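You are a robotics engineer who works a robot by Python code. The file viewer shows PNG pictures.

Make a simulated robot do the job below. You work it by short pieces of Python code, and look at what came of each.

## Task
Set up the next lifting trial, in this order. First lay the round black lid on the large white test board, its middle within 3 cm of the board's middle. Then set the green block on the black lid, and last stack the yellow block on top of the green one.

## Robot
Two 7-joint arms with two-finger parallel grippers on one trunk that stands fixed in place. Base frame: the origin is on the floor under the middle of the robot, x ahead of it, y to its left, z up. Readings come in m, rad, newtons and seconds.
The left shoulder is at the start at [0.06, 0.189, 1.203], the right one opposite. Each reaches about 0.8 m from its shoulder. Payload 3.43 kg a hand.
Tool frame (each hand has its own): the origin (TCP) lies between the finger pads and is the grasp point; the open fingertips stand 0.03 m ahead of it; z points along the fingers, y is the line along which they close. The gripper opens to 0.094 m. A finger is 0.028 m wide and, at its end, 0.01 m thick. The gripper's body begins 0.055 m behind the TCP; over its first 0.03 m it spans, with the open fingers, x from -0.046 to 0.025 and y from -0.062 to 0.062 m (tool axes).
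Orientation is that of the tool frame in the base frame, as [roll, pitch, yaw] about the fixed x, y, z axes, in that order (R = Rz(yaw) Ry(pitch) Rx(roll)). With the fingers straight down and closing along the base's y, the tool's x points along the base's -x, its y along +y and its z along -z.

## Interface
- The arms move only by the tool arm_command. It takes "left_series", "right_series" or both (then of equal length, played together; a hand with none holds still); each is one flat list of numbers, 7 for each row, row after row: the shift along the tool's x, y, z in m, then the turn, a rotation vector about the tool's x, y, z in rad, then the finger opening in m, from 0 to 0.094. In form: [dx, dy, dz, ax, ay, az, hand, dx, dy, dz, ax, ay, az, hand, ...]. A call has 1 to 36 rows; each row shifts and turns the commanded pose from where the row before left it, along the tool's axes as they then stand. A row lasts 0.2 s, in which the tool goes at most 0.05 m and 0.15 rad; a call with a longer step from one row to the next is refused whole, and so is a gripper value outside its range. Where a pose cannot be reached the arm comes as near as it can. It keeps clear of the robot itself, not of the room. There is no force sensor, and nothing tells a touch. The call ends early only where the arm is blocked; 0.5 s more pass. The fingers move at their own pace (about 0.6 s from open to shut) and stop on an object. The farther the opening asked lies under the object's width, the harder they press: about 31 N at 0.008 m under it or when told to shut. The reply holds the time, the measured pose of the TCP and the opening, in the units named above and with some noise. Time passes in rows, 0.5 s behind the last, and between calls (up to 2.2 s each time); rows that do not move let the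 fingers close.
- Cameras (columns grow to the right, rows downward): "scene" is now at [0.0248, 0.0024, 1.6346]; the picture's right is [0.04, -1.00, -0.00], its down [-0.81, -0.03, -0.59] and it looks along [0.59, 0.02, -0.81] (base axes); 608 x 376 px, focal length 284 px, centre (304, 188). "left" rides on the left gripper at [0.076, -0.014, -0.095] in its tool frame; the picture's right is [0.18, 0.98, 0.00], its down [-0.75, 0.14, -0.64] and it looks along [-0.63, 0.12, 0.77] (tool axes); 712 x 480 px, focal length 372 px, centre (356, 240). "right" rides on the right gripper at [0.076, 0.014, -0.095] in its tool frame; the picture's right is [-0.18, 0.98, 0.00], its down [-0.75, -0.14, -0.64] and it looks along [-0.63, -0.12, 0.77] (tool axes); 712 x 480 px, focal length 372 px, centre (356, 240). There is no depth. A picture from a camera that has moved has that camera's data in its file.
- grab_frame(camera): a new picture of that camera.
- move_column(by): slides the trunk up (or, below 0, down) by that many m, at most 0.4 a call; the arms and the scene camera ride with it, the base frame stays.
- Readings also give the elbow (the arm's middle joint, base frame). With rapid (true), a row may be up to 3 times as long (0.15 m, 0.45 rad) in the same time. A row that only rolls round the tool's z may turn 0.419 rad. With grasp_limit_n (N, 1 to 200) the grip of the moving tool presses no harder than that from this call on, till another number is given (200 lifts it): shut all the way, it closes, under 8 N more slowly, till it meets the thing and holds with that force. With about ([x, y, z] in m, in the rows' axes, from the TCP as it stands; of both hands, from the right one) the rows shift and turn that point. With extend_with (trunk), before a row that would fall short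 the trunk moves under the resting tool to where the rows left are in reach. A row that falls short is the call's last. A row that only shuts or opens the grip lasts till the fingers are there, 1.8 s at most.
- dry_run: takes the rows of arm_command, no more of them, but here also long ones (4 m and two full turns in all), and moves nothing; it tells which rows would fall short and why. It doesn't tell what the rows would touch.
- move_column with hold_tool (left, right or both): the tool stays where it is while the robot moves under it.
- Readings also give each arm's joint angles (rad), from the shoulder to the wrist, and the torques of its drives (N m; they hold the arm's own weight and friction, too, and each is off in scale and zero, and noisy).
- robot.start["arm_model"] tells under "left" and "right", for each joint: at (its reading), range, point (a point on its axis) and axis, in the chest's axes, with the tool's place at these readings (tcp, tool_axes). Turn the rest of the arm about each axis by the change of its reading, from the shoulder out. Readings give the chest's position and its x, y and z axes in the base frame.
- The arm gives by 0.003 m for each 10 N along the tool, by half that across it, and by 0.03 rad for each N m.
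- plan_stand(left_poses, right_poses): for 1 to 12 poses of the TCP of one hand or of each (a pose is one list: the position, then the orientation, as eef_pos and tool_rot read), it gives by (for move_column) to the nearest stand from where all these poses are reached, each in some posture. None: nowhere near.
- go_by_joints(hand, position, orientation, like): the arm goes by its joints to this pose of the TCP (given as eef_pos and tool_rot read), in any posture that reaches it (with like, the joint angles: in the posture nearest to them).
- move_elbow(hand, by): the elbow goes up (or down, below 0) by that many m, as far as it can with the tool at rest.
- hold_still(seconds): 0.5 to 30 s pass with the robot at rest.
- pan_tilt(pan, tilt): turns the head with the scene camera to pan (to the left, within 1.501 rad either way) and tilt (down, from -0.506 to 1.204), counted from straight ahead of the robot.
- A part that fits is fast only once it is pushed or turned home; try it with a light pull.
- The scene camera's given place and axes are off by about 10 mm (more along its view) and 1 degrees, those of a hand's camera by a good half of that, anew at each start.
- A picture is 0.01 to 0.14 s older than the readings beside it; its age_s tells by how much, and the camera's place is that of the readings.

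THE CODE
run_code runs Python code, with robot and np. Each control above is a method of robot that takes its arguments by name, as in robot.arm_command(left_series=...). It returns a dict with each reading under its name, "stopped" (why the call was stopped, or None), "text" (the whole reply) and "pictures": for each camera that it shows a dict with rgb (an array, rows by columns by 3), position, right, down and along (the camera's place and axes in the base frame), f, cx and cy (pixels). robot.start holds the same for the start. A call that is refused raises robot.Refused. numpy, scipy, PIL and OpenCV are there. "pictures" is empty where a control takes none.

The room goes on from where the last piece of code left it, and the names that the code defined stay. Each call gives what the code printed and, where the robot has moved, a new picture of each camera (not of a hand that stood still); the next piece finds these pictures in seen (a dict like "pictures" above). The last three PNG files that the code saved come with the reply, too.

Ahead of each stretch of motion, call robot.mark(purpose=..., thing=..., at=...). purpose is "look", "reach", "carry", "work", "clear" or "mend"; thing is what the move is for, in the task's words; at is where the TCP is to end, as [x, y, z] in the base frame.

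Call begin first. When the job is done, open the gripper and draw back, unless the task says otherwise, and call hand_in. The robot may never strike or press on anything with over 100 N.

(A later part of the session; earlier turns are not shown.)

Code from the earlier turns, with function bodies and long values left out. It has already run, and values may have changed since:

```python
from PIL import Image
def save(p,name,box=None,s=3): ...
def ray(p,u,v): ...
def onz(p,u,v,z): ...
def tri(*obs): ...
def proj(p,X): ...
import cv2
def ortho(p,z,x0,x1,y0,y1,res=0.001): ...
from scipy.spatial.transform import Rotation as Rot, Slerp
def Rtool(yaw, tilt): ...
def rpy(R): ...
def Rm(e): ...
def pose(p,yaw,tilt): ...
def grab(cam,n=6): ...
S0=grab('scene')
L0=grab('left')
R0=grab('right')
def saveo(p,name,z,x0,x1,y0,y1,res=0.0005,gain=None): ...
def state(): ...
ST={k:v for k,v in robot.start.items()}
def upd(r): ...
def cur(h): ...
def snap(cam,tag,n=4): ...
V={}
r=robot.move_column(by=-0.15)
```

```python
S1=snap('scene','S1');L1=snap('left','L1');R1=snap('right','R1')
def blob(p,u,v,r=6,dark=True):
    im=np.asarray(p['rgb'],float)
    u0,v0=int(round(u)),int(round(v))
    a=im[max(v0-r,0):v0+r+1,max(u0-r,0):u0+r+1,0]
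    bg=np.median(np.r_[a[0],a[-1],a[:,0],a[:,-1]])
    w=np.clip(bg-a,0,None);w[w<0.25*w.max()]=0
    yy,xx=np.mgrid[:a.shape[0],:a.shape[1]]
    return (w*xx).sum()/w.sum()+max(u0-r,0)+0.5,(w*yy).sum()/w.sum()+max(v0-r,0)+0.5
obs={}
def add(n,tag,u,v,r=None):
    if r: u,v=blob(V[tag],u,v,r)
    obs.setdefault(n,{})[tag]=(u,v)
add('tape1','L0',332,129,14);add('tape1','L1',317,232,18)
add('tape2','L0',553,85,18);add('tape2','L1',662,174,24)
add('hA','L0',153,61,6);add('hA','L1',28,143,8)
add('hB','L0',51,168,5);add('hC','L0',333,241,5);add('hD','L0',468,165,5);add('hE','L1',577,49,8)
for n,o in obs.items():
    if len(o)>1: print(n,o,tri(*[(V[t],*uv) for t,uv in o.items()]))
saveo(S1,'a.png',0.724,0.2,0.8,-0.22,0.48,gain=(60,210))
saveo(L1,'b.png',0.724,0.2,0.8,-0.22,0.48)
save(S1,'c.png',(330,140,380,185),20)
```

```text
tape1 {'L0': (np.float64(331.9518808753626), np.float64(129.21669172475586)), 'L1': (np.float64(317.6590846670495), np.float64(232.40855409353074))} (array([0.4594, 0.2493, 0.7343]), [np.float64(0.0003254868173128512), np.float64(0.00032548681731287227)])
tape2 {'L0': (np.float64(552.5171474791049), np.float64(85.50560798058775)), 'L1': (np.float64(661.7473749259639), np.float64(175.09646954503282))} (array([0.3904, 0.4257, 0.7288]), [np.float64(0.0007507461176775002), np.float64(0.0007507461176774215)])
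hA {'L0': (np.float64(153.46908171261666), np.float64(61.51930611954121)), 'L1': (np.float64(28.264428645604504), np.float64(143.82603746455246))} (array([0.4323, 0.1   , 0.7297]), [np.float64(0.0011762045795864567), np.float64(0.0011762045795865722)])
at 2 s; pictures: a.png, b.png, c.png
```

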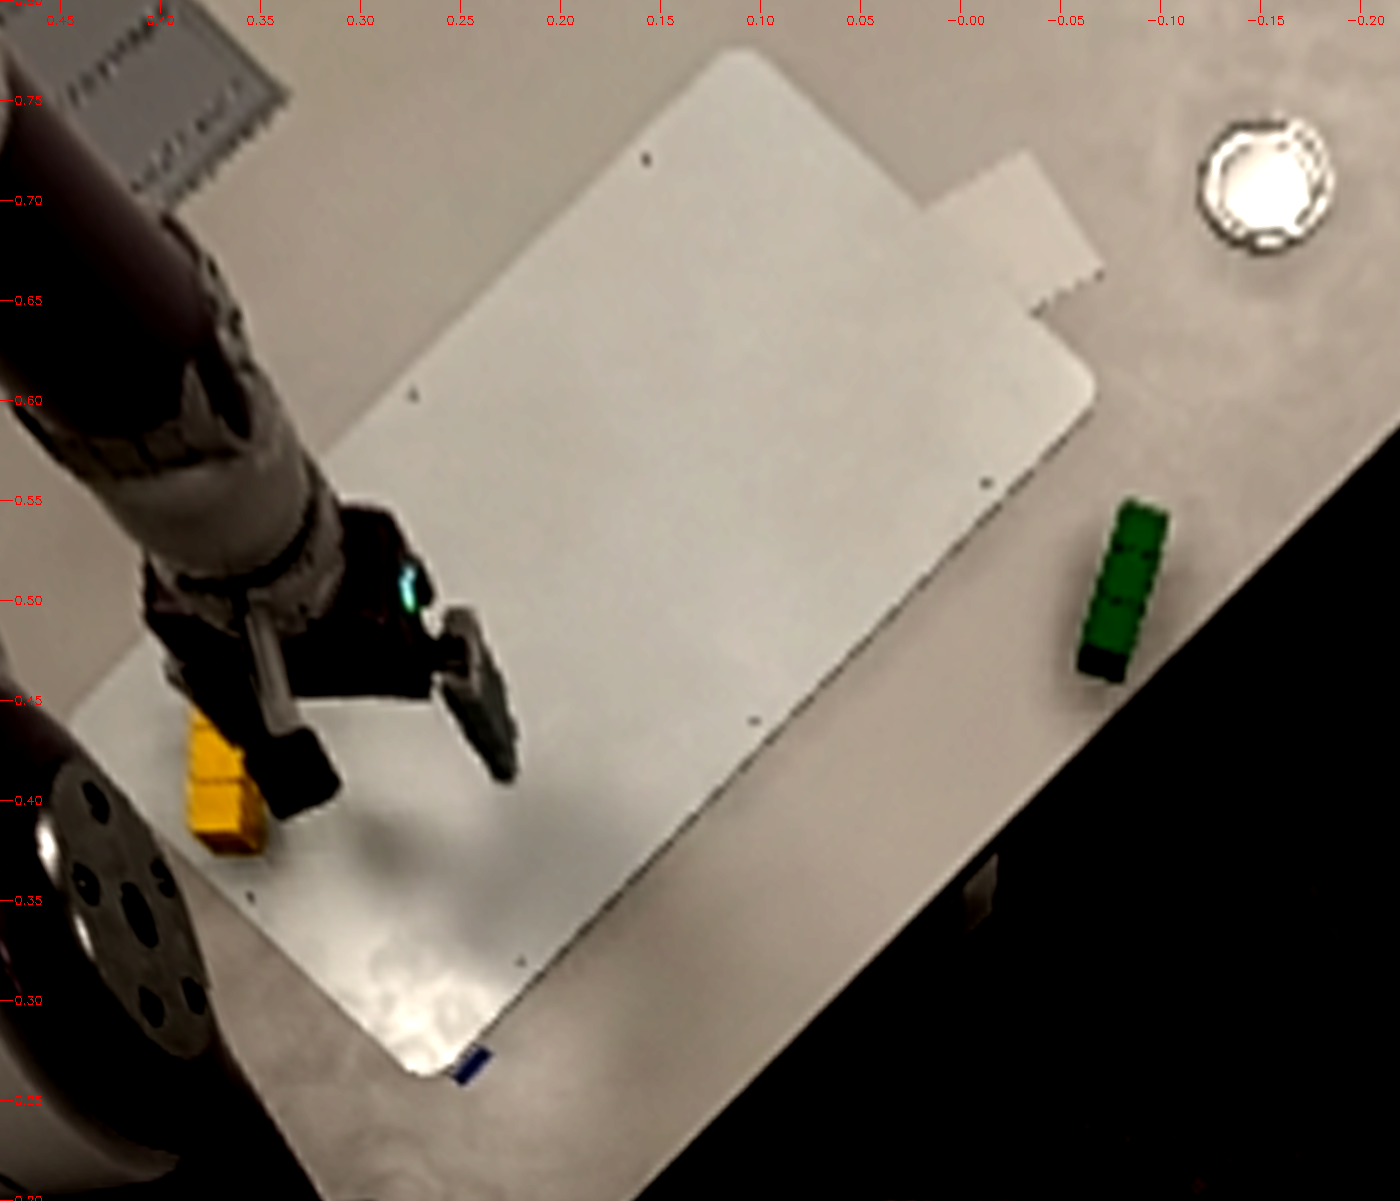

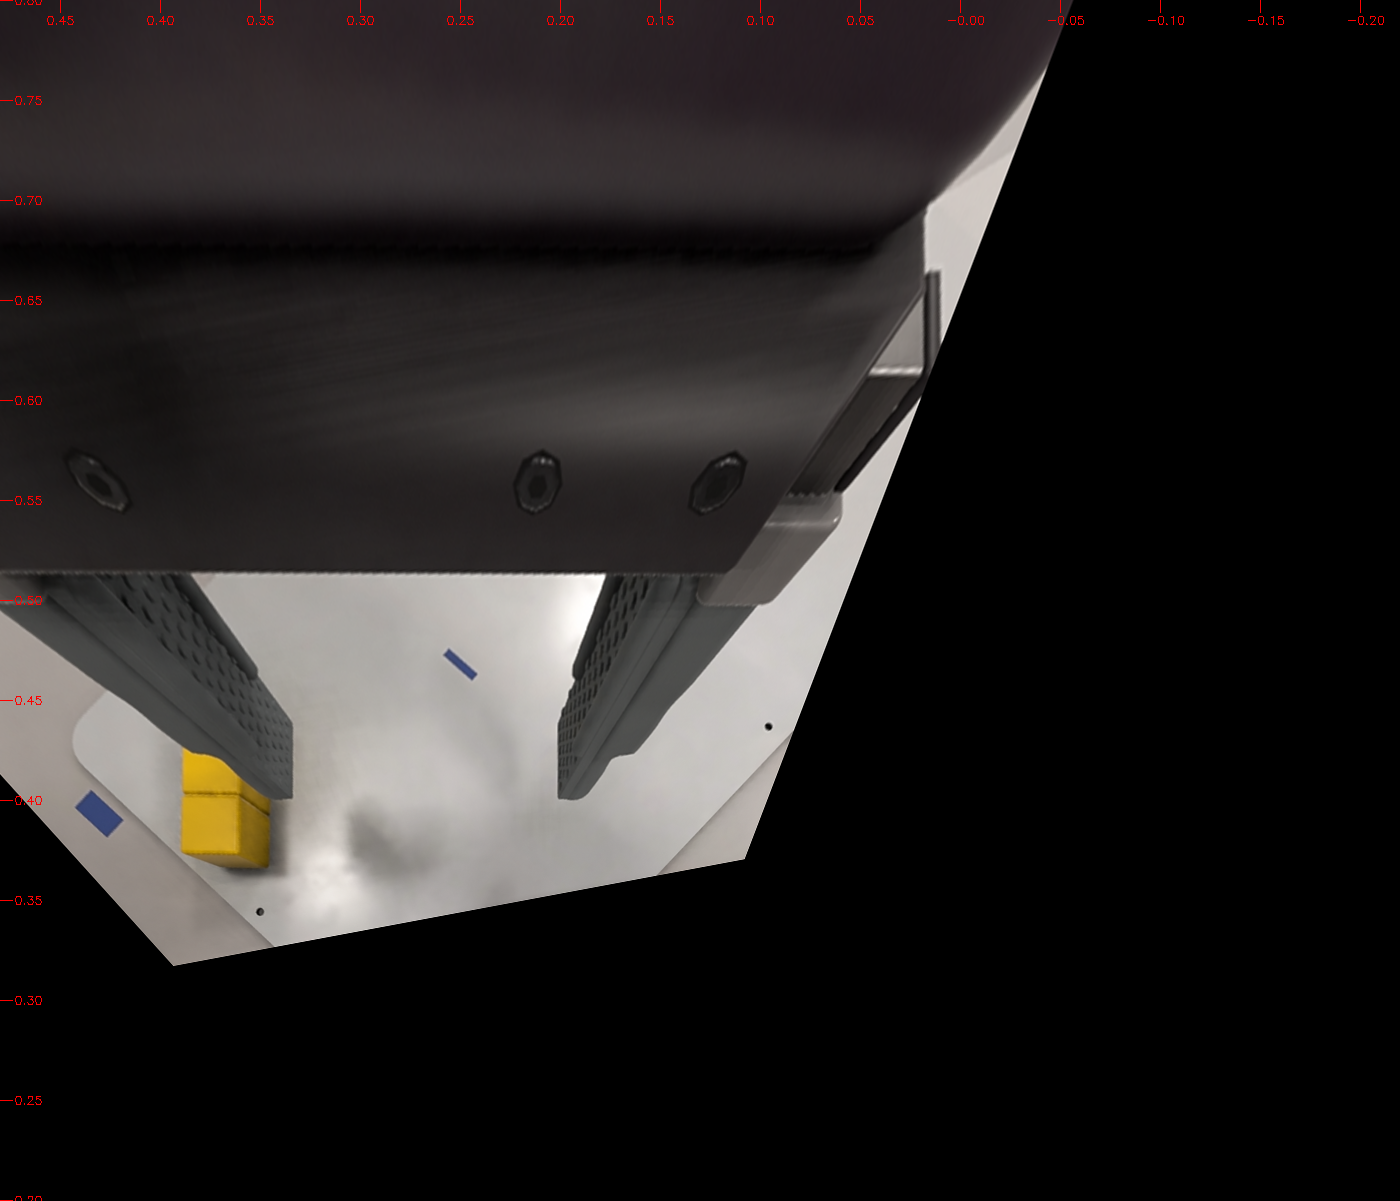

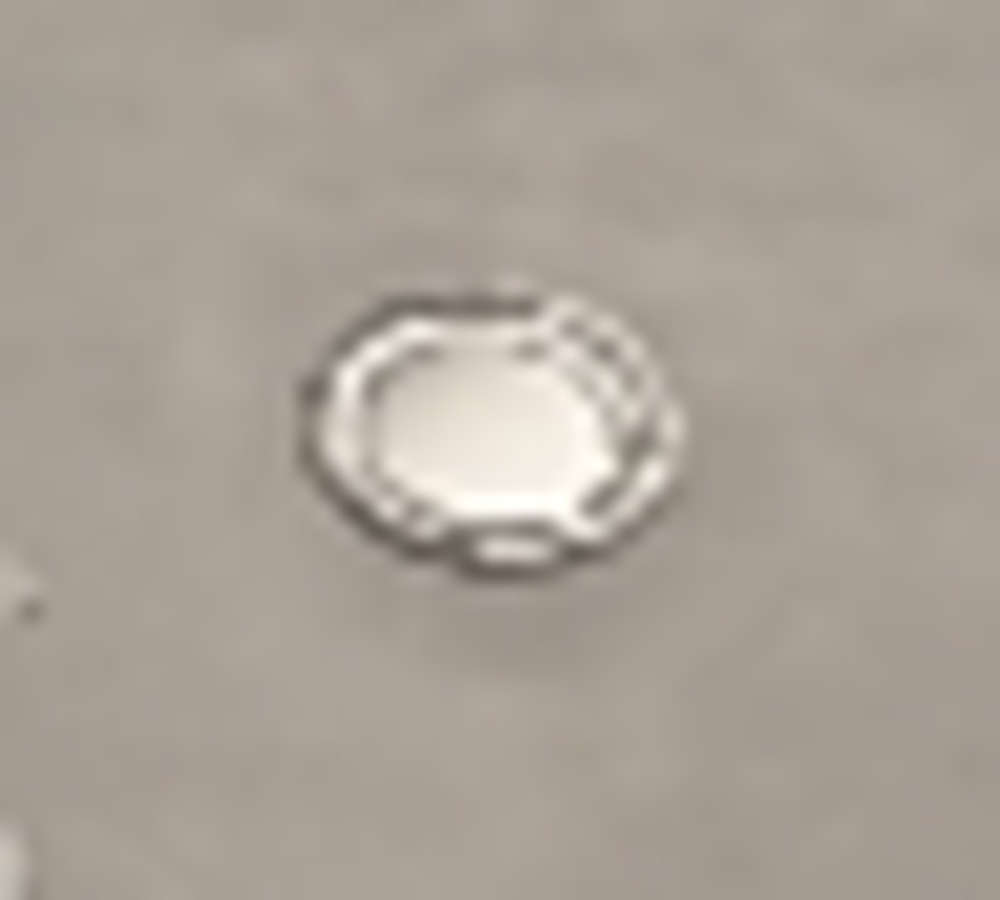

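```python
from scipy.interpolate import CubicSpline, PchipInterpolator
def plan(h,wps,n=None,vmax=0.04,wmax=0.11,hold=0):
    """wps: list of (pos,R,grip); smooth path from the measured pose with eased ends"""
    p0,R0_,g0=cur(h)
    g0=GRIP[h]
    ps=np.array([p0]+[w[0] for w in wps],float);Rs=Rot.from_matrix([R0_]+[w[1] for w in wps]);gs=np.array([g0]+[w[2] for w in wps])
    seg=[max(np.linalg.norm(ps[i+1]-ps[i])/vmax,(Rs[i].inv()*Rs[i+1]).magnitude()/wmax,1e-3) for i in range(len(wps))]
    s=np.r_[0,np.cumsum(seg)]
    fp=PchipInterpolator(s,ps);rv=(Rs[0].inv()*Rs).as_rotvec();fr=PchipInterpolator(s,rv)
    def ease(t,a=0.3):
        tt=np.linspace(0,1,401);v=np.minimum(1,np.minimum(tt/a,(1-tt)/a));v=np.sin(v*np.pi/2)+0.02
        c=np.r_[0,np.cumsum((v[1:]+v[:-1])/2)];return np.interp(t,tt,c/c[-1])
    N=n or max(3,int(np.ceil(s[-1]*1.28)))
    while True:
        u=ease(np.arange(N+1)/N)*s[-1]
        pp=fp(u);RR=Rs[0]*Rot.from_rotvec(fr(u));gg=np.interp(u,s,gs)
        rows=[]
        for i in range(N):
            rows.append(list(RR[i].inv().apply(pp[i+1]-pp[i]))+list((RR[i].inv()*RR[i+1]).as_rotvec())+[float(np.clip(gg[i+1],0,0.094))])
        rows=np.array(rows)
        if np.linalg.norm(rows[:,:3],axis=1).max()<0.049 and np.linalg.norm(rows[:,3:6],axis=1).max()<0.148: break
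        N+=1
    if hold: rows=np.vstack([rows]+[[0]*6+[rows[-1,6]]]*hold)
    return rows
GRIP={'left':0.094,'right':0.094}
def pad(a,n): return np.vstack([a]+[[0]*6+[a[-1,6]]]*(n-len(a))) if len(a)<n else a
def kw(left=None,right=None):
    n=max(len(x) for x in (left,right) if x is not None);k={}
    if left is not None: k['left_series']=[float(x) for x in pad(left,n).ravel()]
    if right is not None: k['right_series']=[float(x) for x in pad(right,n).ravel()]
    return k
def go(left=None,right=None,**k):
    r=robot.arm_command(**kw(left,right),**k);upd(r)
    if left is not None: GRIP['left']=left[-1,6]
    if right is not None: GRIP['right']=right[-1,6]
    print(r['text']);return r
def dry(left=None,right=None):
    print(robot.dry_run(**kw(left,right))['text'])
TILT=27
Rl=Rtool(3,TILT)
pre=np.array([0.655,-0.156,0.825])
rr=plan('right',[(pre,Rl,0.094)])
ll=plan('left',[(np.array([0.402,0.356,0.82]),Rtool(0,0),0.07)],n=len(rr))
print(len(rr));dry(ll,rr)
dry(None,plan('right',[(pre,Rl,0.094),(np.array([0.705,-0.154,0.762]),Rl,0.094),(np.array([0.69,-0.14,0.81]),Rl,0.094),(np.array([0.51,0.183,0.80]),Rtool(35,TILT),0.094),(np.array([0.51,0.183,0.765]),Rtool(35,TILT),0.094)]))
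```

```text
13
every row is in reach
every row is in reach
at 2 s; pictures: scene
```

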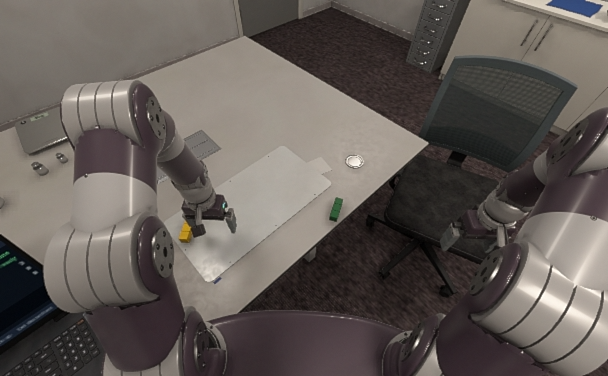

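```python
robot.mark(purpose='reach',thing='round black lid',at=[float(x) for x in pre])
r=go(ll,rr)
S2=snap('scene','S2');L2=snap('left','L2');R2=snap('right','R2')
save(R2,'a.png',None,2)
```

```text
clock: 5.9
left_eef_pos: [0.4014, 0.3556, 0.8214]
left_tool_rot: [3.141, -0.002, 3.14]
left_gripper_width: 0.0701
left_joint angles: [0.456, 0.511, 0.449, 1.726, -0.002, 0.454, -0.457]
left_joint torques: [-0.7, -12.71, -7.49, -2.96, -0.09, 0.16, -0.04]
left_elbow: [0.261, 0.2868, 1.2537]
right_eef_pos: [0.6555, -0.1545, 0.8248]
right_tool_rot: [-3.141, 0.465, -3.091]
right_gripper_width: 0.094
right_joint angles: [-0.058, 0.883, 0.353, 1.11, -0.016, 0.326, 0.023]
right_joint torques: [1.55, -16.46, -9.69, -4.71, 0.14, -0.63, 0.07]
right_elbow: [0.3421, -0.1708, 1.1739]
left joints allow a turn about the tool's z of: [2.443, -3.316]
right joints allow a turn about the tool's z of: [2.967, -2.967]
trunk travel left (down, up): [-0.625, 0.365]
chest position: [0.0023, 0.0008, 1.0539]
chest axes: [[1.0, 0.0, -0.0022], [0.0, 1.0, -0.0006], [0.0022, 0.0006, 1.0]]
head pan, tilt: [0.037, 0.935]
at 6 s; pictures: scene, right, left, a.png
```

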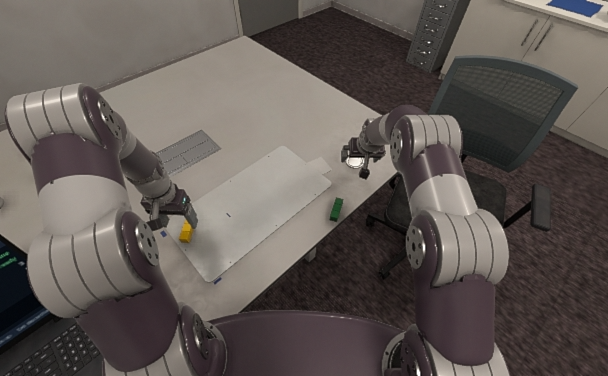

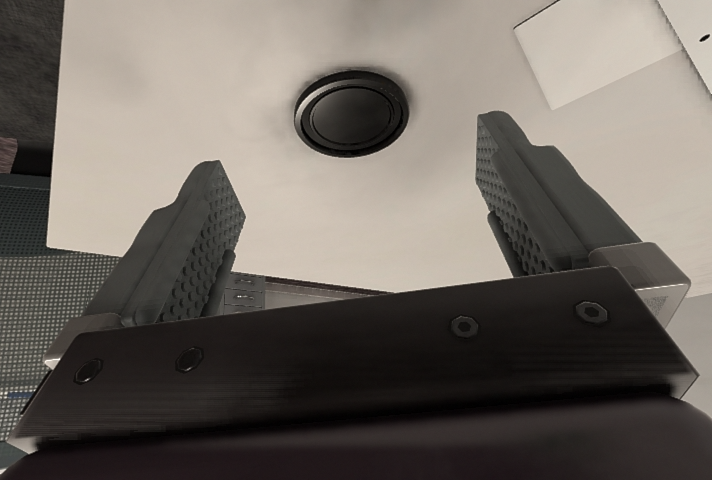

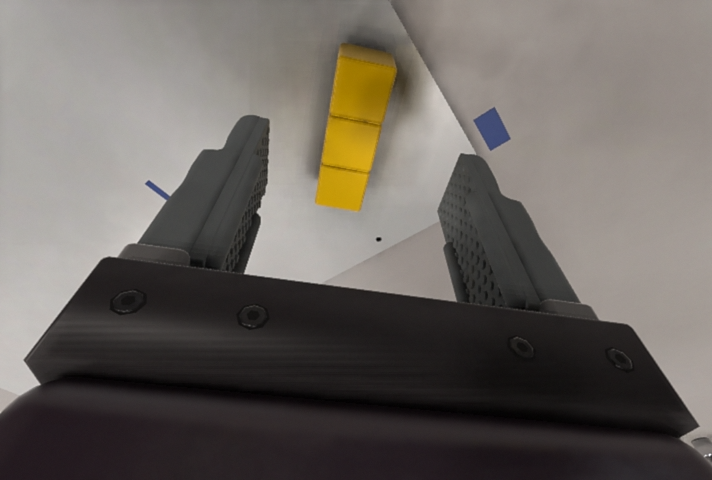

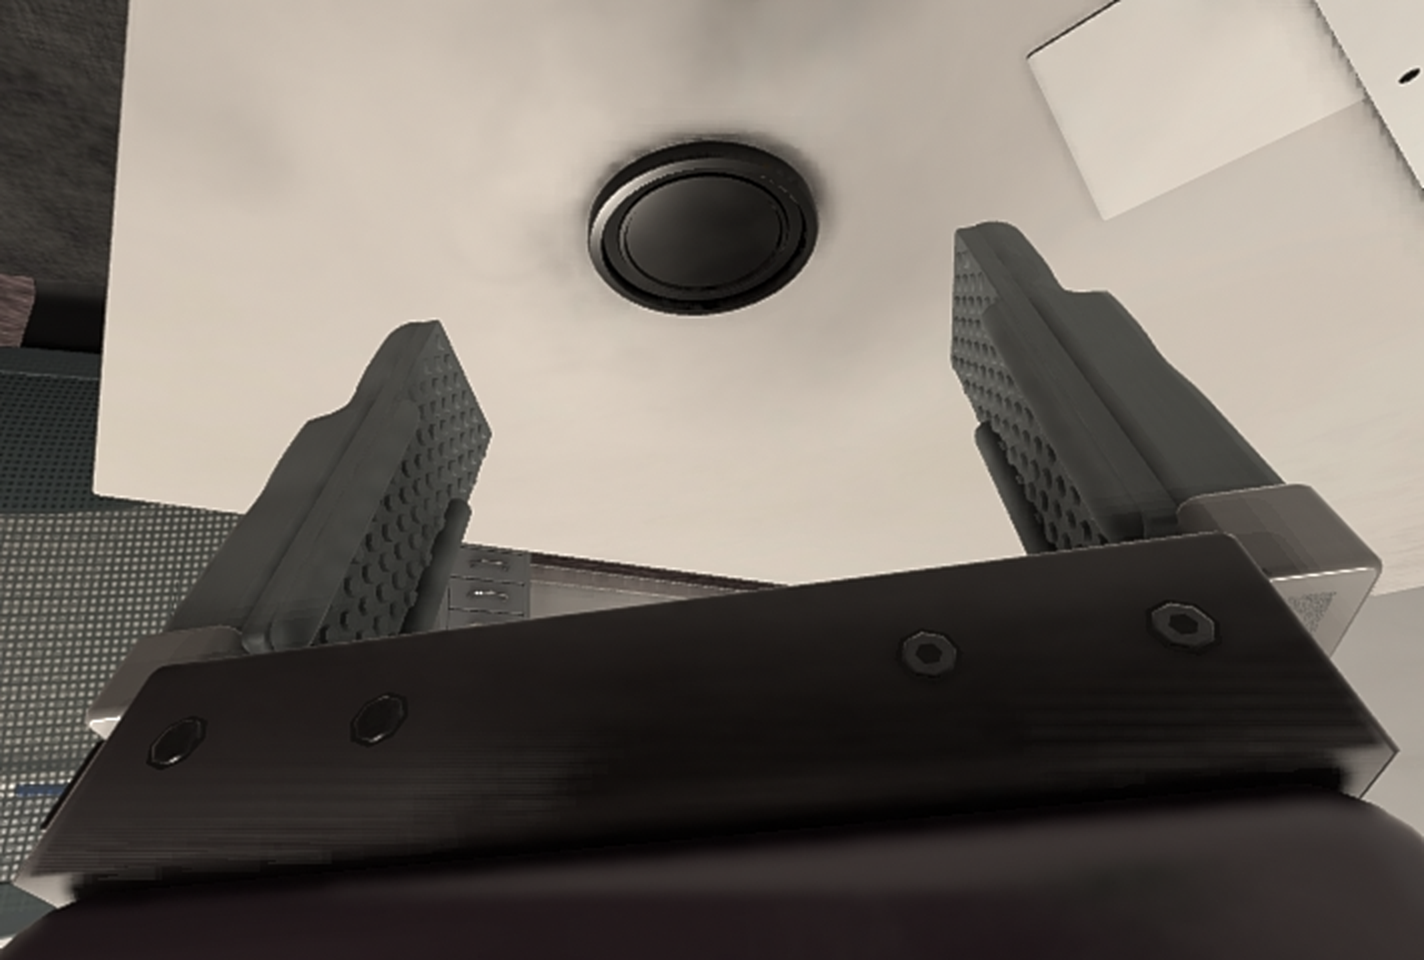

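```python
for t in ('R0','R1','R2','L0','L1','L2'):
    q=V[t];w=q['w']/2
    print(t,q['tR'].T@(q['position']-q['tp']),q['tR'].T@q['along'],q['tR'].T@q['right'],[proj(q,q['tp']+q['tR']@np.array([x,y,0.03])).round(1) for y in(-w,w) for x in (0.014,-0.014)])
def crop(p,box,s,g=1.0,grid=10):
    a=np.clip(np.asarray(p['rgb'],float)/255,0,1)**g*255
    im=Image.fromarray(a.astype(np.uint8)).crop(box);im=im.resize((im.width*s,im.height*s),Image.BICUBIC);a=np.array(im)
    for u in range(int(np.ceil(box[0]/grid)*grid),box[2],grid):
        c=(u-box[0])*s;cv2.line(a,(c,0),(c,8),(255,0,0),1);cv2.putText(a,str(u),(c-12,20),0,0.38,(255,0,0))
    for v in range(int(np.ceil(box[1]/grid)*grid),box[3],grid):
        c=(v-box[1])*s;cv2.line(a,(0,c),(8,c),(255,0,0),1);cv2.putText(a,str(v),(10,c+4),0,0.38,(255,0,0))
    return a
def sv(name,*arrs):
    h=max(a.shape[0] for a in arrs)
    Image.fromarray(np.hstack([np.pad(a,((0,h-a.shape[0]),(0,4),(0,0))) for a in arrs])).save(name)
sv('a.png',crop(R2,(280,55,420,170),10,0.55))
sv('b.png',crop(R2,(180,145,260,245),8,0.7),crop(R2,(460,100,540,200),8,0.7))
sv('c.png',crop(L0,(180,100,260,200),8,0.7),crop(L0,(450,145,530,245),8,0.7))
```

```text
R0 [ 0.0774  0.0148 -0.0955] [-0.6306 -0.1179  0.7671] [-0.1846  0.9828 -0.0007] [array([228.6, 177.9]), array([254.5, 233.4]), array([477.6, 135.2]), array([476.2, 199.8])]
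R1 [ 0.0764  0.0158 -0.0928] [-0.6298 -0.1162  0.7681] [-0.1839  0.9829 -0.0021] [array([222.5, 180.3]), array([249.5, 236.6]), array([476. , 136.9]), array([474.7, 202.5])]
R2 [ 0.0777  0.0147 -0.0937] [-0.632  -0.1192  0.7658] [-0.1851  0.9827  0.0003] [array([228.3, 180.1]), array([254.5, 235.8]), array([479.7, 137.3]), array([478. , 202.2])]
L0 [ 0.0776 -0.0153 -0.0958] [-0.6314  0.1164  0.7668] [0.1828 0.9831 0.0014] [array([236.5, 135.5]), array([237.8, 200. ]), array([485.1, 177.9]), array([459.1, 233.3])]
L1 [ 0.0769 -0.0146 -0.0964] [-0.6323  0.1169  0.7658] [0.1832 0.983  0.0011] [array([234.6, 132.1]), array([236.2, 196.9]), array([483.5, 174.7]), array([457.7, 230.5])]
L2 [ 0.0778 -0.0144 -0.095 ] [-0.6316  0.1189  0.766 ] [ 0.1843  0.9829 -0.0005] [array([266.3, 141.8]), array([264.1, 205.2]), array([452.5, 173.5]), array([429.7, 230. ])]
at 6 s; pictures: a.png, b.png, c.png
```

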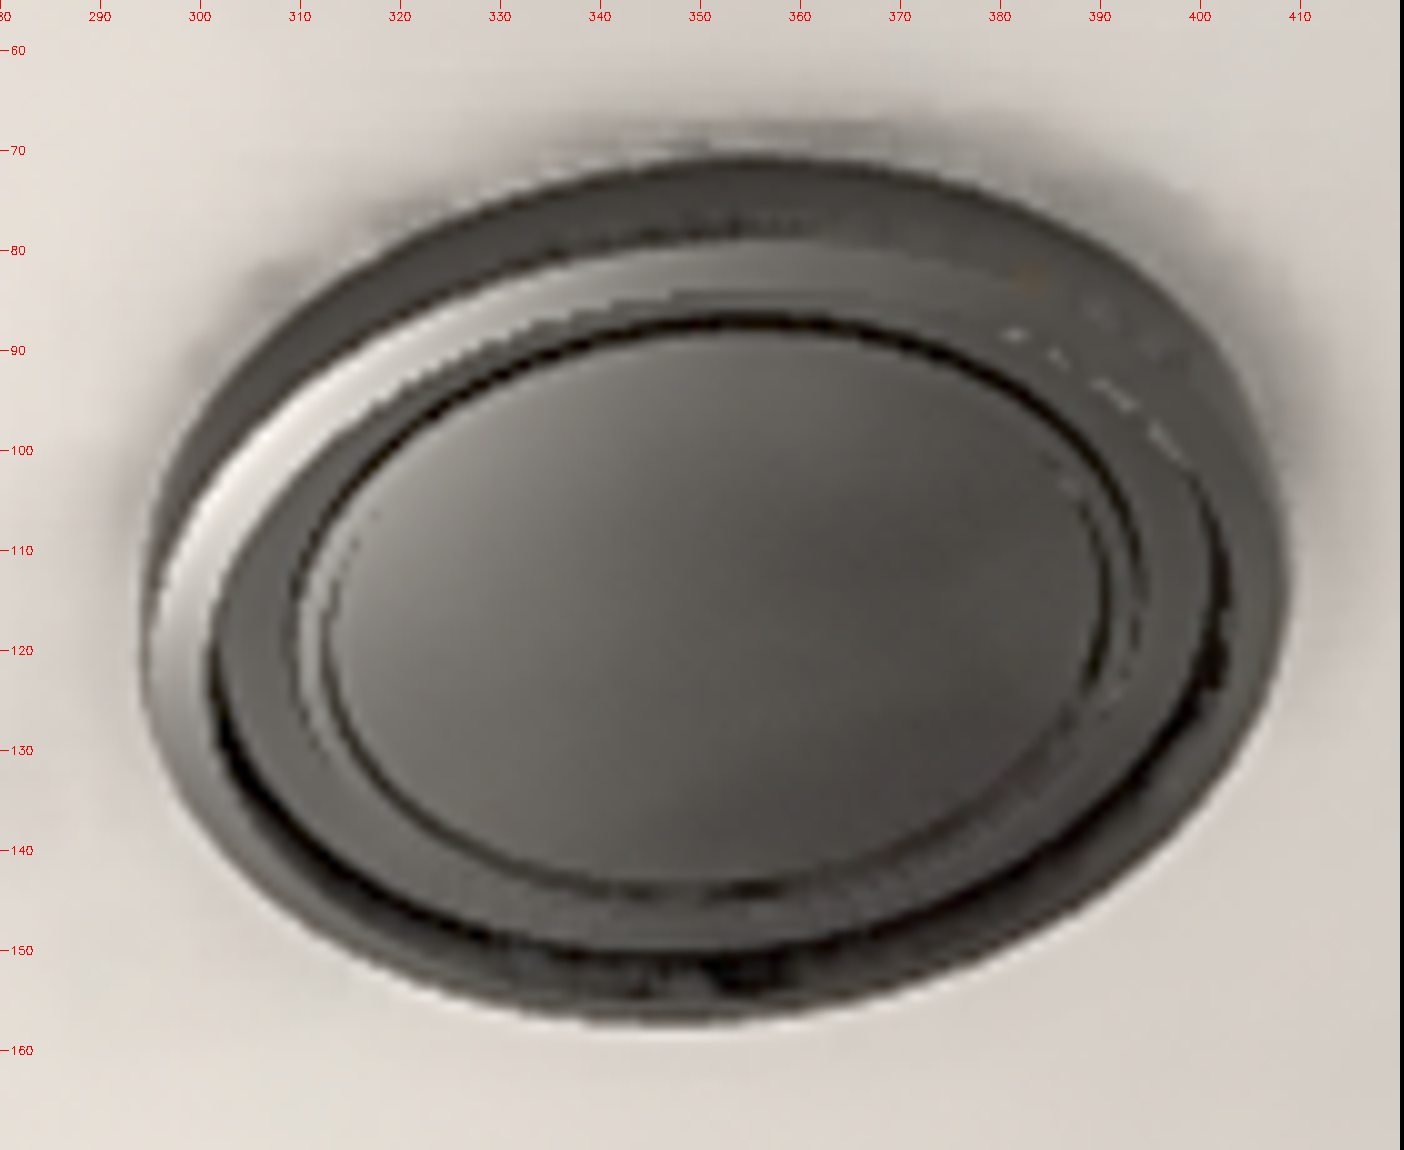

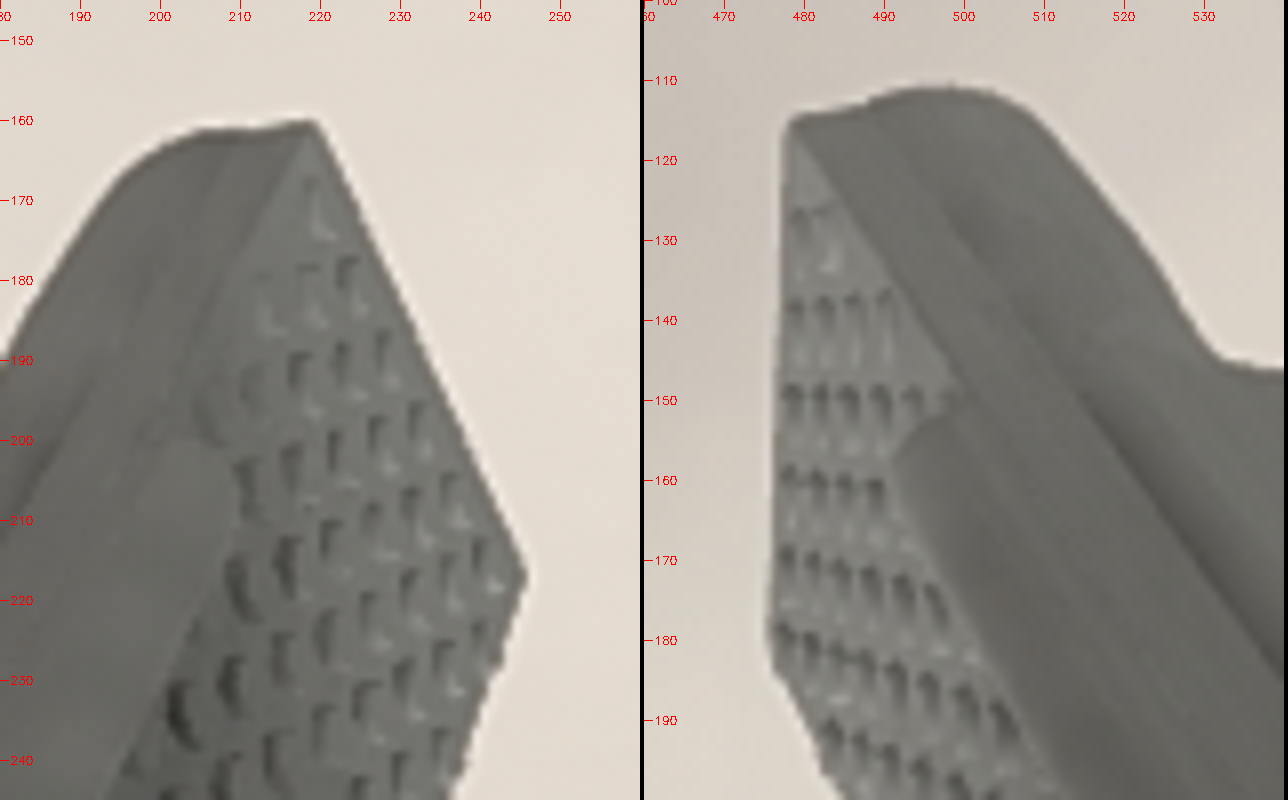

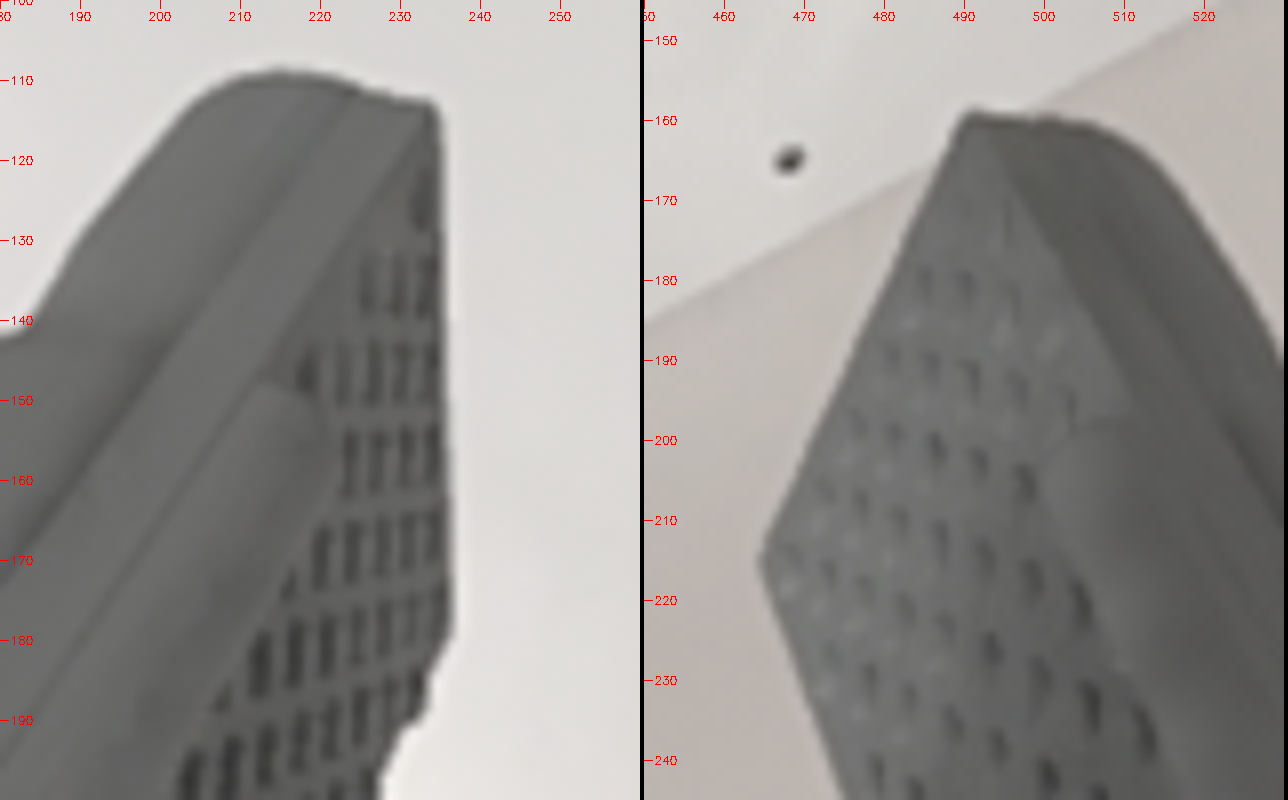

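```python
def camR(q): return np.stack([q['right'],q['down'],q['along']],1)
MOUNT={}
for h,ts in(('right',('R0','R1','R2')),('left',('L0','L1','L2'))):
    Rc=Rot.from_matrix([V[t]['tR'].T@camR(V[t]) for t in ts]).mean().as_matrix()
    pc=np.mean([V[t]['tR'].T@(V[t]['position']-V[t]['tp']) for t in ts],0)
    MOUNT[h]=(pc,Rc);print(h,pc,Rc.T)
tips={'right':[(-1,219.5,160),(-1,246,217),(1,478,114.5),(1,475.5,181)],'left':[(-1,234.8,112.5),(-1,236.8,180),(1,490,158.5),(1,464.3,215)]}
for h in tips:
    pc,Rc=MOUNT[h]
    for s,u,v in tips[h]:
        d=Rc@np.array([(u-356)/372.4,(v-240)/372.4,1]);print(h,pc+d*(s*0.047-pc[1])/d[1], pc+d*(0.03-pc[2])/d[2])
sv('a.png',crop(L2,(220,100,300,220),8,0.7),crop(L2,(420,140,500,240),8,0.7))
sv('b.png',crop(R2,(500,0,712,130),6,1.5))
sv('c.png',crop(R0,(620,80,712,270),6,2.0))
```

```text
right [ 0.0772  0.0151 -0.094 ] [[-0.1845  0.9828 -0.0008]
 [-0.7537 -0.142  -0.6417]
 [-0.6308 -0.1178  0.767 ]]
left [ 0.0774 -0.0148 -0.0957] [[ 0.1834  0.983   0.0007]
 [-0.7531  0.141  -0.6426]
 [-0.6318  0.1174  0.7662]]
right [ 0.0215 -0.047   0.0316] [ 0.0222 -0.0462  0.03  ]
right [-0.0052 -0.047   0.0315] [-0.0042 -0.0463  0.03  ]
right [0.0218 0.047  0.0304] [0.022  0.0469 0.03  ]
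right [-0.0055  0.047   0.0318] [-0.0043  0.0465  0.03  ]
left [ 0.0217 -0.047   0.0311] [ 0.0221 -0.0467  0.03  ]
left [-0.006  -0.047   0.0318] [-0.0048 -0.0466  0.03  ]
left [0.0212 0.047  0.0315] [0.0219 0.0462 0.03  ]
left [-0.0054  0.047   0.0313] [-0.0045  0.0464  0.03  ]
at 6 s; pictures: a.png, b.png, c.png
```

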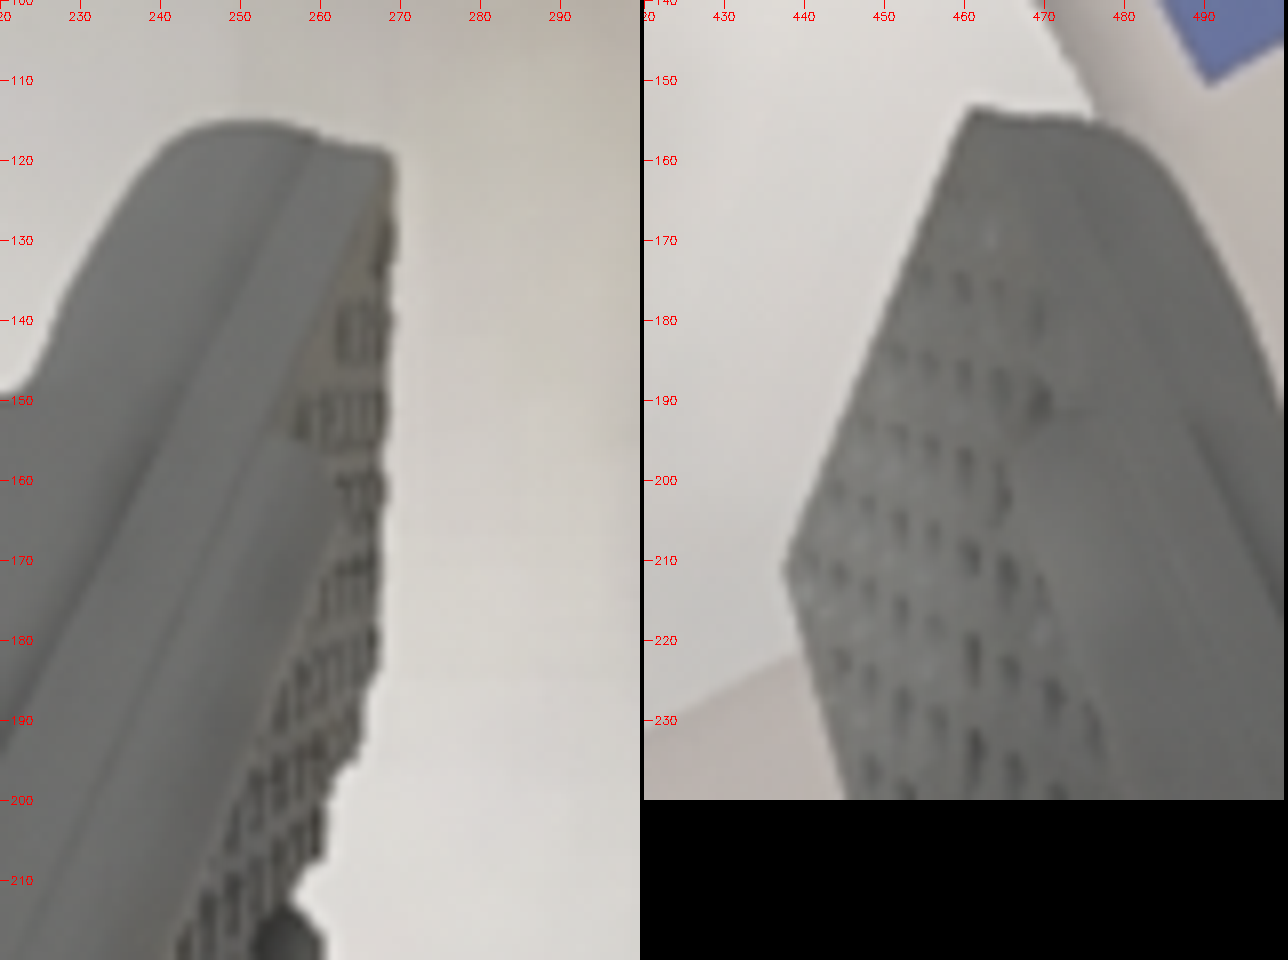

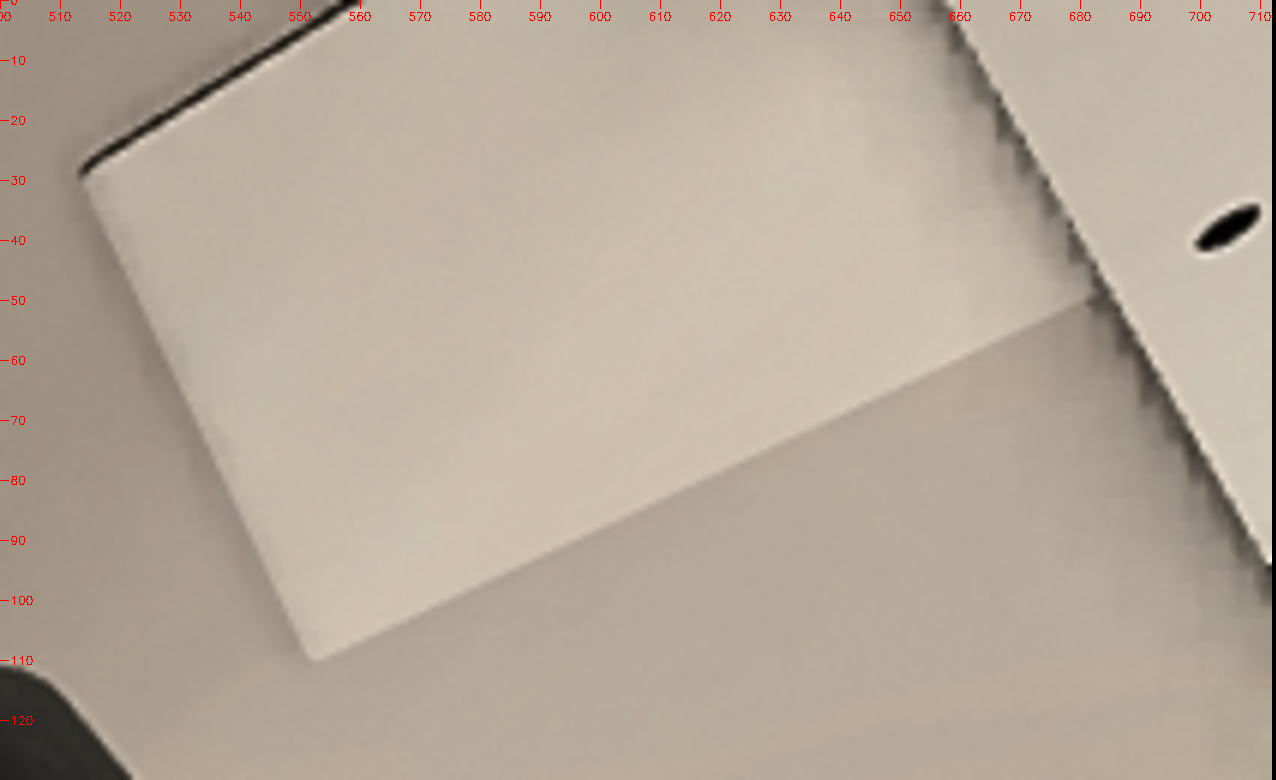

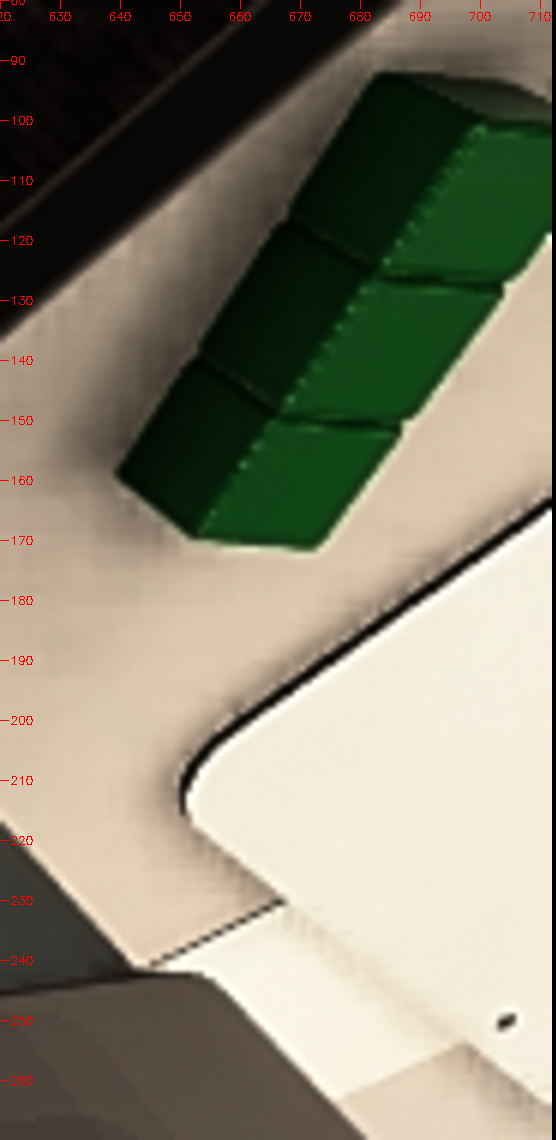

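```python
from scipy.optimize import least_squares
add('tape2','L2',492,129,26);add('hD','L2',379,239,6)
add('hF','R0',704,250,4);add('hF','R2',704,38,7)
add('p1','R2',513.2,29.5);add('p2','R2',552.2,110.5)
# scene observations through the ortho pictures
def so(n,tag,c,r_,z,ref=2):
    X=[0.8-r_*0.0005,0.48-c*0.0005,z];u,v=proj(V[tag],X)
    add(n,tag,u,v,ref)
for n,c,r_ in(('hB',984,509),('hA',759,743),('hG',527,977),('hE',263,913),('hF',911,251)): so(n,'S0',c,r_,0.74)
so('tape1','S0',459,681,0.74,4);so('tape2','S0',106,820,0.74,5);so('p1','S0',1100,294,0.74,None);so('p2','S0',1022,177,0.74,None)
for n,c,r_ in(('hB',986,483),('hA',754,721),('hG',521,962),('hE',251,897),('hC',413,395),('hH',646,159)): so(n,'S1',c,r_,0.724)
so('p1','S1',1107,272,0.724,None);so('p2','S1',1028,148,0.724,None)
add('p1','L0',32.7,243.5)
add('tcorner','R2',47,246.5);add('tcorner','S0',150+1331/5,130+194/5)
TIP={'right':[(-1,0,.094,219.5,160),(-1,1,.094,246,217),(1,0,.094,478,114.5),(1,1,.094,475.5,181)],
     'left':[(-1,0,.094,234.8,112.5),(-1,1,.094,236.8,180),(1,0,.094,490,158.5),(1,1,.094,464.3,215),(-1,0,.0701,269.4,118.5),(-1,1,.0701,267.3,183),(1,0,.0701,460.5,153),(1,1,.0701,437.3,211)]}
LEVEL={'tape2':'t','tcorner':'t','p1':'p','p2':'p'}
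def corr(q,m,e=None):
    Rc=camR(q);R2_=Rc@Rot.from_rotvec(m[3:]).as_matrix();p=np.array(q['position'])+Rc@m[:3]
    if e is not None: p=p+e[:3];R2_=Rot.from_rotvec(e[3:]).as_matrix()@R2_
    o=dict(q);o['position']=p;o['right'],o['down'],o['along']=R2_.T;return o
def BA(verbose=True,extra=None,nx=0,x0x=None):
    names=[n for n in obs if len(obs[n])>1];tags=sorted({t for n in names for t in obs[n]}|set(XT))
    x0=np.r_[np.zeros(18),0.73,0.003,0.0218,-0.0055,0.031,np.zeros(6*len(tags))]
    k0=len(x0)
    for n in names:
        t,uv=list(obs[n].items())[0];x0=np.r_[x0,onz(V[t],*uv,0.73)]
    k1=len(x0)
    if nx: x0=np.r_[x0,x0x]
    ci={'scene':0,'left':6,'right':12}
    def cams(x): return {t:corr(V[t],x[ci[V[t]['cam']]:ci[V[t]['cam']]+6],x[23+6*i:29+6*i]) for i,t in enumerate(tags)}
    def f(x,rep=False):
        C=cams(x);res=[]
        for i,n in enumerate(names):
            X=x[k0+3*i:k0+3*i+3];lv=LEVEL.get(n,'b')
            if lv!='f': res.append([(X[2]-(x[18]-{'b':0,'t':x[19],'p':x[19]-0.001}[lv]))/0.0003])
            for t,uv in obs[n].items():
                e=proj(C[t],X)-uv;res.append(e/(0.5 if t[0]=='S' else 0.7))
                if rep and np.abs(e).max()>1.0: print('  big',n,t,e)
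        for h in TIP:
            pc,Rc=MOUNT[h];q=corr(dict(position=pc,right=Rc[:,0],down=Rc[:,1],along=Rc[:,2],f=372.4,cx=356,cy=240),x[ci[h]:ci[h]+6])
            for s,k,w,u,v in TIP[h]: res.append((proj(q,[x[20+k],s*w/2,x[22]])-[u,v])/1.5)
        res+= [x[0:3]/0.008,x[3:6]/0.012,x[6:9]/0.004,x[9:12]/0.007,x[12:15]/0.004,x[15:18]/0.007,[(x[19]-0.003)/0.002,(x[22]-0.03)/0.001,(x[20]-x[21]-0.0275)/0.001]]
        for i in range(len(tags)): res+=[x[23+6*i:26+6*i]/0.0006,x[26+6*i:29+6*i]/0.0015]
        if extra: res.append(extra(C,x[k1:],x[18],x[18]-x[19]))
        return np.concatenate(res)
    s=least_squares(f,x0,x_scale=0.001,loss='soft_l1',f_scale=2);x=s.x
    sd=np.sqrt(np.diag(np.linalg.inv(s.jac.T@s.jac)))
    if verbose:
        f(x,True);print('cost',s.cost,len(s.fun)-len(x))
        for c in ci: print(c,x[ci[c]:ci[c]+6],sd[ci[c]:ci[c]+6])
        print('zb,th,tip',x[18:23],sd[18:23])
        if nx: print('extra',x[k1:],sd[k1:])
    global MM,ZB,ZT,PT,TIPG
    MM={c:x[ci[c]:ci[c]+6] for c in ci};ZB=x[18];ZT=x[18]-x[19];TIPG=x[20:23]
    PT={n:x[k0+3*i:k0+3*i+3] for i,n in enumerate(names)}
    return cams(x),x[k1:]
XT=[]
C,_=BA()
for n in PT: print(n,PT[n])
```

```text
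big hA S0 [-1.3928 -1.6374]
  big hB S0 [-0.0643 -1.2221]
  big hE S0 [0.1553 1.314 ]
  big hF S0 [-0.436   1.0477]
cost 30.057860798731078 68
scene [-0.0049 -0.0007 -0.0018  0.0029  0.0067 -0.0146] [0.0059 0.0058 0.0032 0.0059 0.0057 0.0035]
left [ 0.0006  0.0008 -0.0003 -0.0059 -0.0054  0.0012] [0.0007 0.0019 0.0016 0.0045 0.0032 0.0026]
right [-0.0008  0.0008 -0.0005 -0.0074  0.0066 -0.0005] [0.0006 0.002  0.0018 0.0048 0.0034 0.0029]
zb,th,tip [ 0.728   0.0026  0.0203 -0.0066  0.0301] [0.0016 0.0011 0.0024 0.0024 0.0009]
tape1 [0.4664 0.2488 0.728 ]
tape2 [0.3945 0.4286 0.7253]
hA [0.4353 0.0969 0.7279]
hB [ 0.5559 -0.0185  0.7279]
hC [0.5999 0.2699 0.728 ]
hD [0.4785 0.385  0.728 ]
hE [0.3455 0.3478 0.728 ]
hF [0.6897 0.0212 0.728 ]
p1 [ 0.6692 -0.0753  0.7264]
p2 [ 0.73   -0.0357  0.7263]
hG [0.3141 0.2104 0.728 ]
tcorner [ 0.8213 -0.4437  0.7253]
at 6 s; pictures: none, as the robot has not moved
```

```python
from scipy.ndimage import map_coordinates
def radial(q,c,angs,r0,r1):
    g=np.asarray(q['rgb'],float).mean(2);out=[]
    for a in angs:
        d=np.array([np.cos(a),np.sin(a)*0.75]);rs=np.arange(r0,r1,0.2)
        pr=map_coordinates(g,[c[1]+rs*d[1]-0.5,c[0]+rs*d[0]-0.5],order=3)
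        dg=np.gradient(pr);i=np.argmax(dg);out.append(c+rs[i]*d)
    return np.array(out)
e_top=radial(R2,np.array([351.5,114]),np.radians(np.arange(10,165,8)),54.5,66)
e_bot=radial(R2,np.array([351.5,114]),np.radians(np.arange(205,335,8)),54,64)
def circ(pts):
    A=np.c_[2*pts[:,:2],np.ones(len(pts))];s=np.linalg.lstsq(A,(pts[:,:2]**2).sum(1),rcond=None)[0]
    R_=np.sqrt(s[2]+s[0]**2+s[1]**2);return s[:2],R_,np.std(np.linalg.norm(pts[:,:2]-s[:2],axis=1))
q=C['R2']
print('bottom',circ(np.array([onz(q,*p,ZT) for p in e_bot])))
wall=np.array([(295.5,117),(299,105.5),(310,93.5),(320,87),(330,83),(340,80.3),(350,79),(360,78.8),(370,79.8),(380,82.3)])
rim=np.array([(301,120),(304,108.5),(310,101),(320,93.3),(330,88.3),(340,85.5),(350,84.2),(360,84.1),(370,85.4),(381,88.2),(390,93.3),(396,98.5),(402,108),(403,115)])
for h in (0.003,0.004,0.005,0.006,0.007,0.008,0.01):
    print(h,circ(np.array([onz(q,*p,ZT+h) for p in np.vstack([e_top])])),circ(np.array([onz(q,*p,ZT+h) for p in np.vstack([wall,e_top[[0,1,2,-3,-2,-1]]])])),circ(np.array([onz(q,*p,ZT+h) for p in rim])))
saveo(q,'a.png',ZT+0.005,0.65,0.76,-0.21,-0.10,res=0.00012,gain=(0,130))
```

```text
bottom (array([ 0.7105, -0.1544]), np.float64(0.03161763359391406), np.float64(0.0005257525332766234))
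0.003 (array([ 0.714 , -0.1548]), np.float64(0.03272552965583818), np.float64(0.00011782383886463516)) (array([ 0.7141, -0.1549]), np.float64(0.032711121904815656), np.float64(0.00011527085440953326)) (array([ 0.7142, -0.1548]), np.float64(0.029513515559373805), np.float64(0.00013507216253046182))
0.004 (array([ 0.7128, -0.1548]), np.float64(0.03250177769565795), np.float64(0.00011701825022549784)) (array([ 0.7129, -0.1548]), np.float64(0.03248746845374459), np.float64(0.00011448272111128911)) (array([ 0.713 , -0.1547]), np.float64(0.02931172487705971), np.float64(0.0001341486431421199))
0.005 (array([ 0.7116, -0.1547]), np.float64(0.03227802573549166), np.float64(0.00011621266158635664)) (array([ 0.7118, -0.1547]), np.float64(0.03226381500266332), np.float64(0.00011369458781300904)) (array([ 0.7118, -0.1547]), np.float64(0.02910993419478888), np.float64(0.0001332251237537508))
0.006 (array([ 0.7105, -0.1547]), np.float64(0.03205427377531969), np.float64(0.00011540707294720275)) (array([ 0.7106, -0.1547]), np.float64(0.032040161551604995), np.float64(0.00011290645451476637)) (array([ 0.7107, -0.1546]), np.float64(0.02890814351246441), np.float64(0.00013230160436543257))
0.007 (array([ 0.7093, -0.1546]), np.float64(0.031830521815155055), np.float64(0.0001146014843080544)) (array([ 0.7094, -0.1546]), np.float64(0.03181650810054403), np.float64(0.0001121183212165185)) (array([ 0.7095, -0.1545]), np.float64(0.02870635283017309), np.float64(0.0001313780849770815))
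0.008 (array([ 0.7081, -0.1545]), np.float64(0.03160676985498299), np.float64(0.00011379589566889474)) (array([ 0.7083, -0.1546]), np.float64(0.03159285464946977), np.float64(0.00011133018791826138)) (array([ 0.7083, -0.1545]), np.float64(0.028504562147843693), np.float64(0.00013045456558876588))
0.01 (array([ 0.7058, -0.1544]), np.float64(0.03115926593465118), np.float64(0.00011218471839056148)) (array([ 0.7059, -0.1544]), np.float64(0.031145547747325794), np.float64(0.00010975392132173963)) (array([ 0.706 , -0.1544]), np.float64(0.028100980783273815), np.float64(0.00012860752681202986))
at 6 s; pictures: a.png
```

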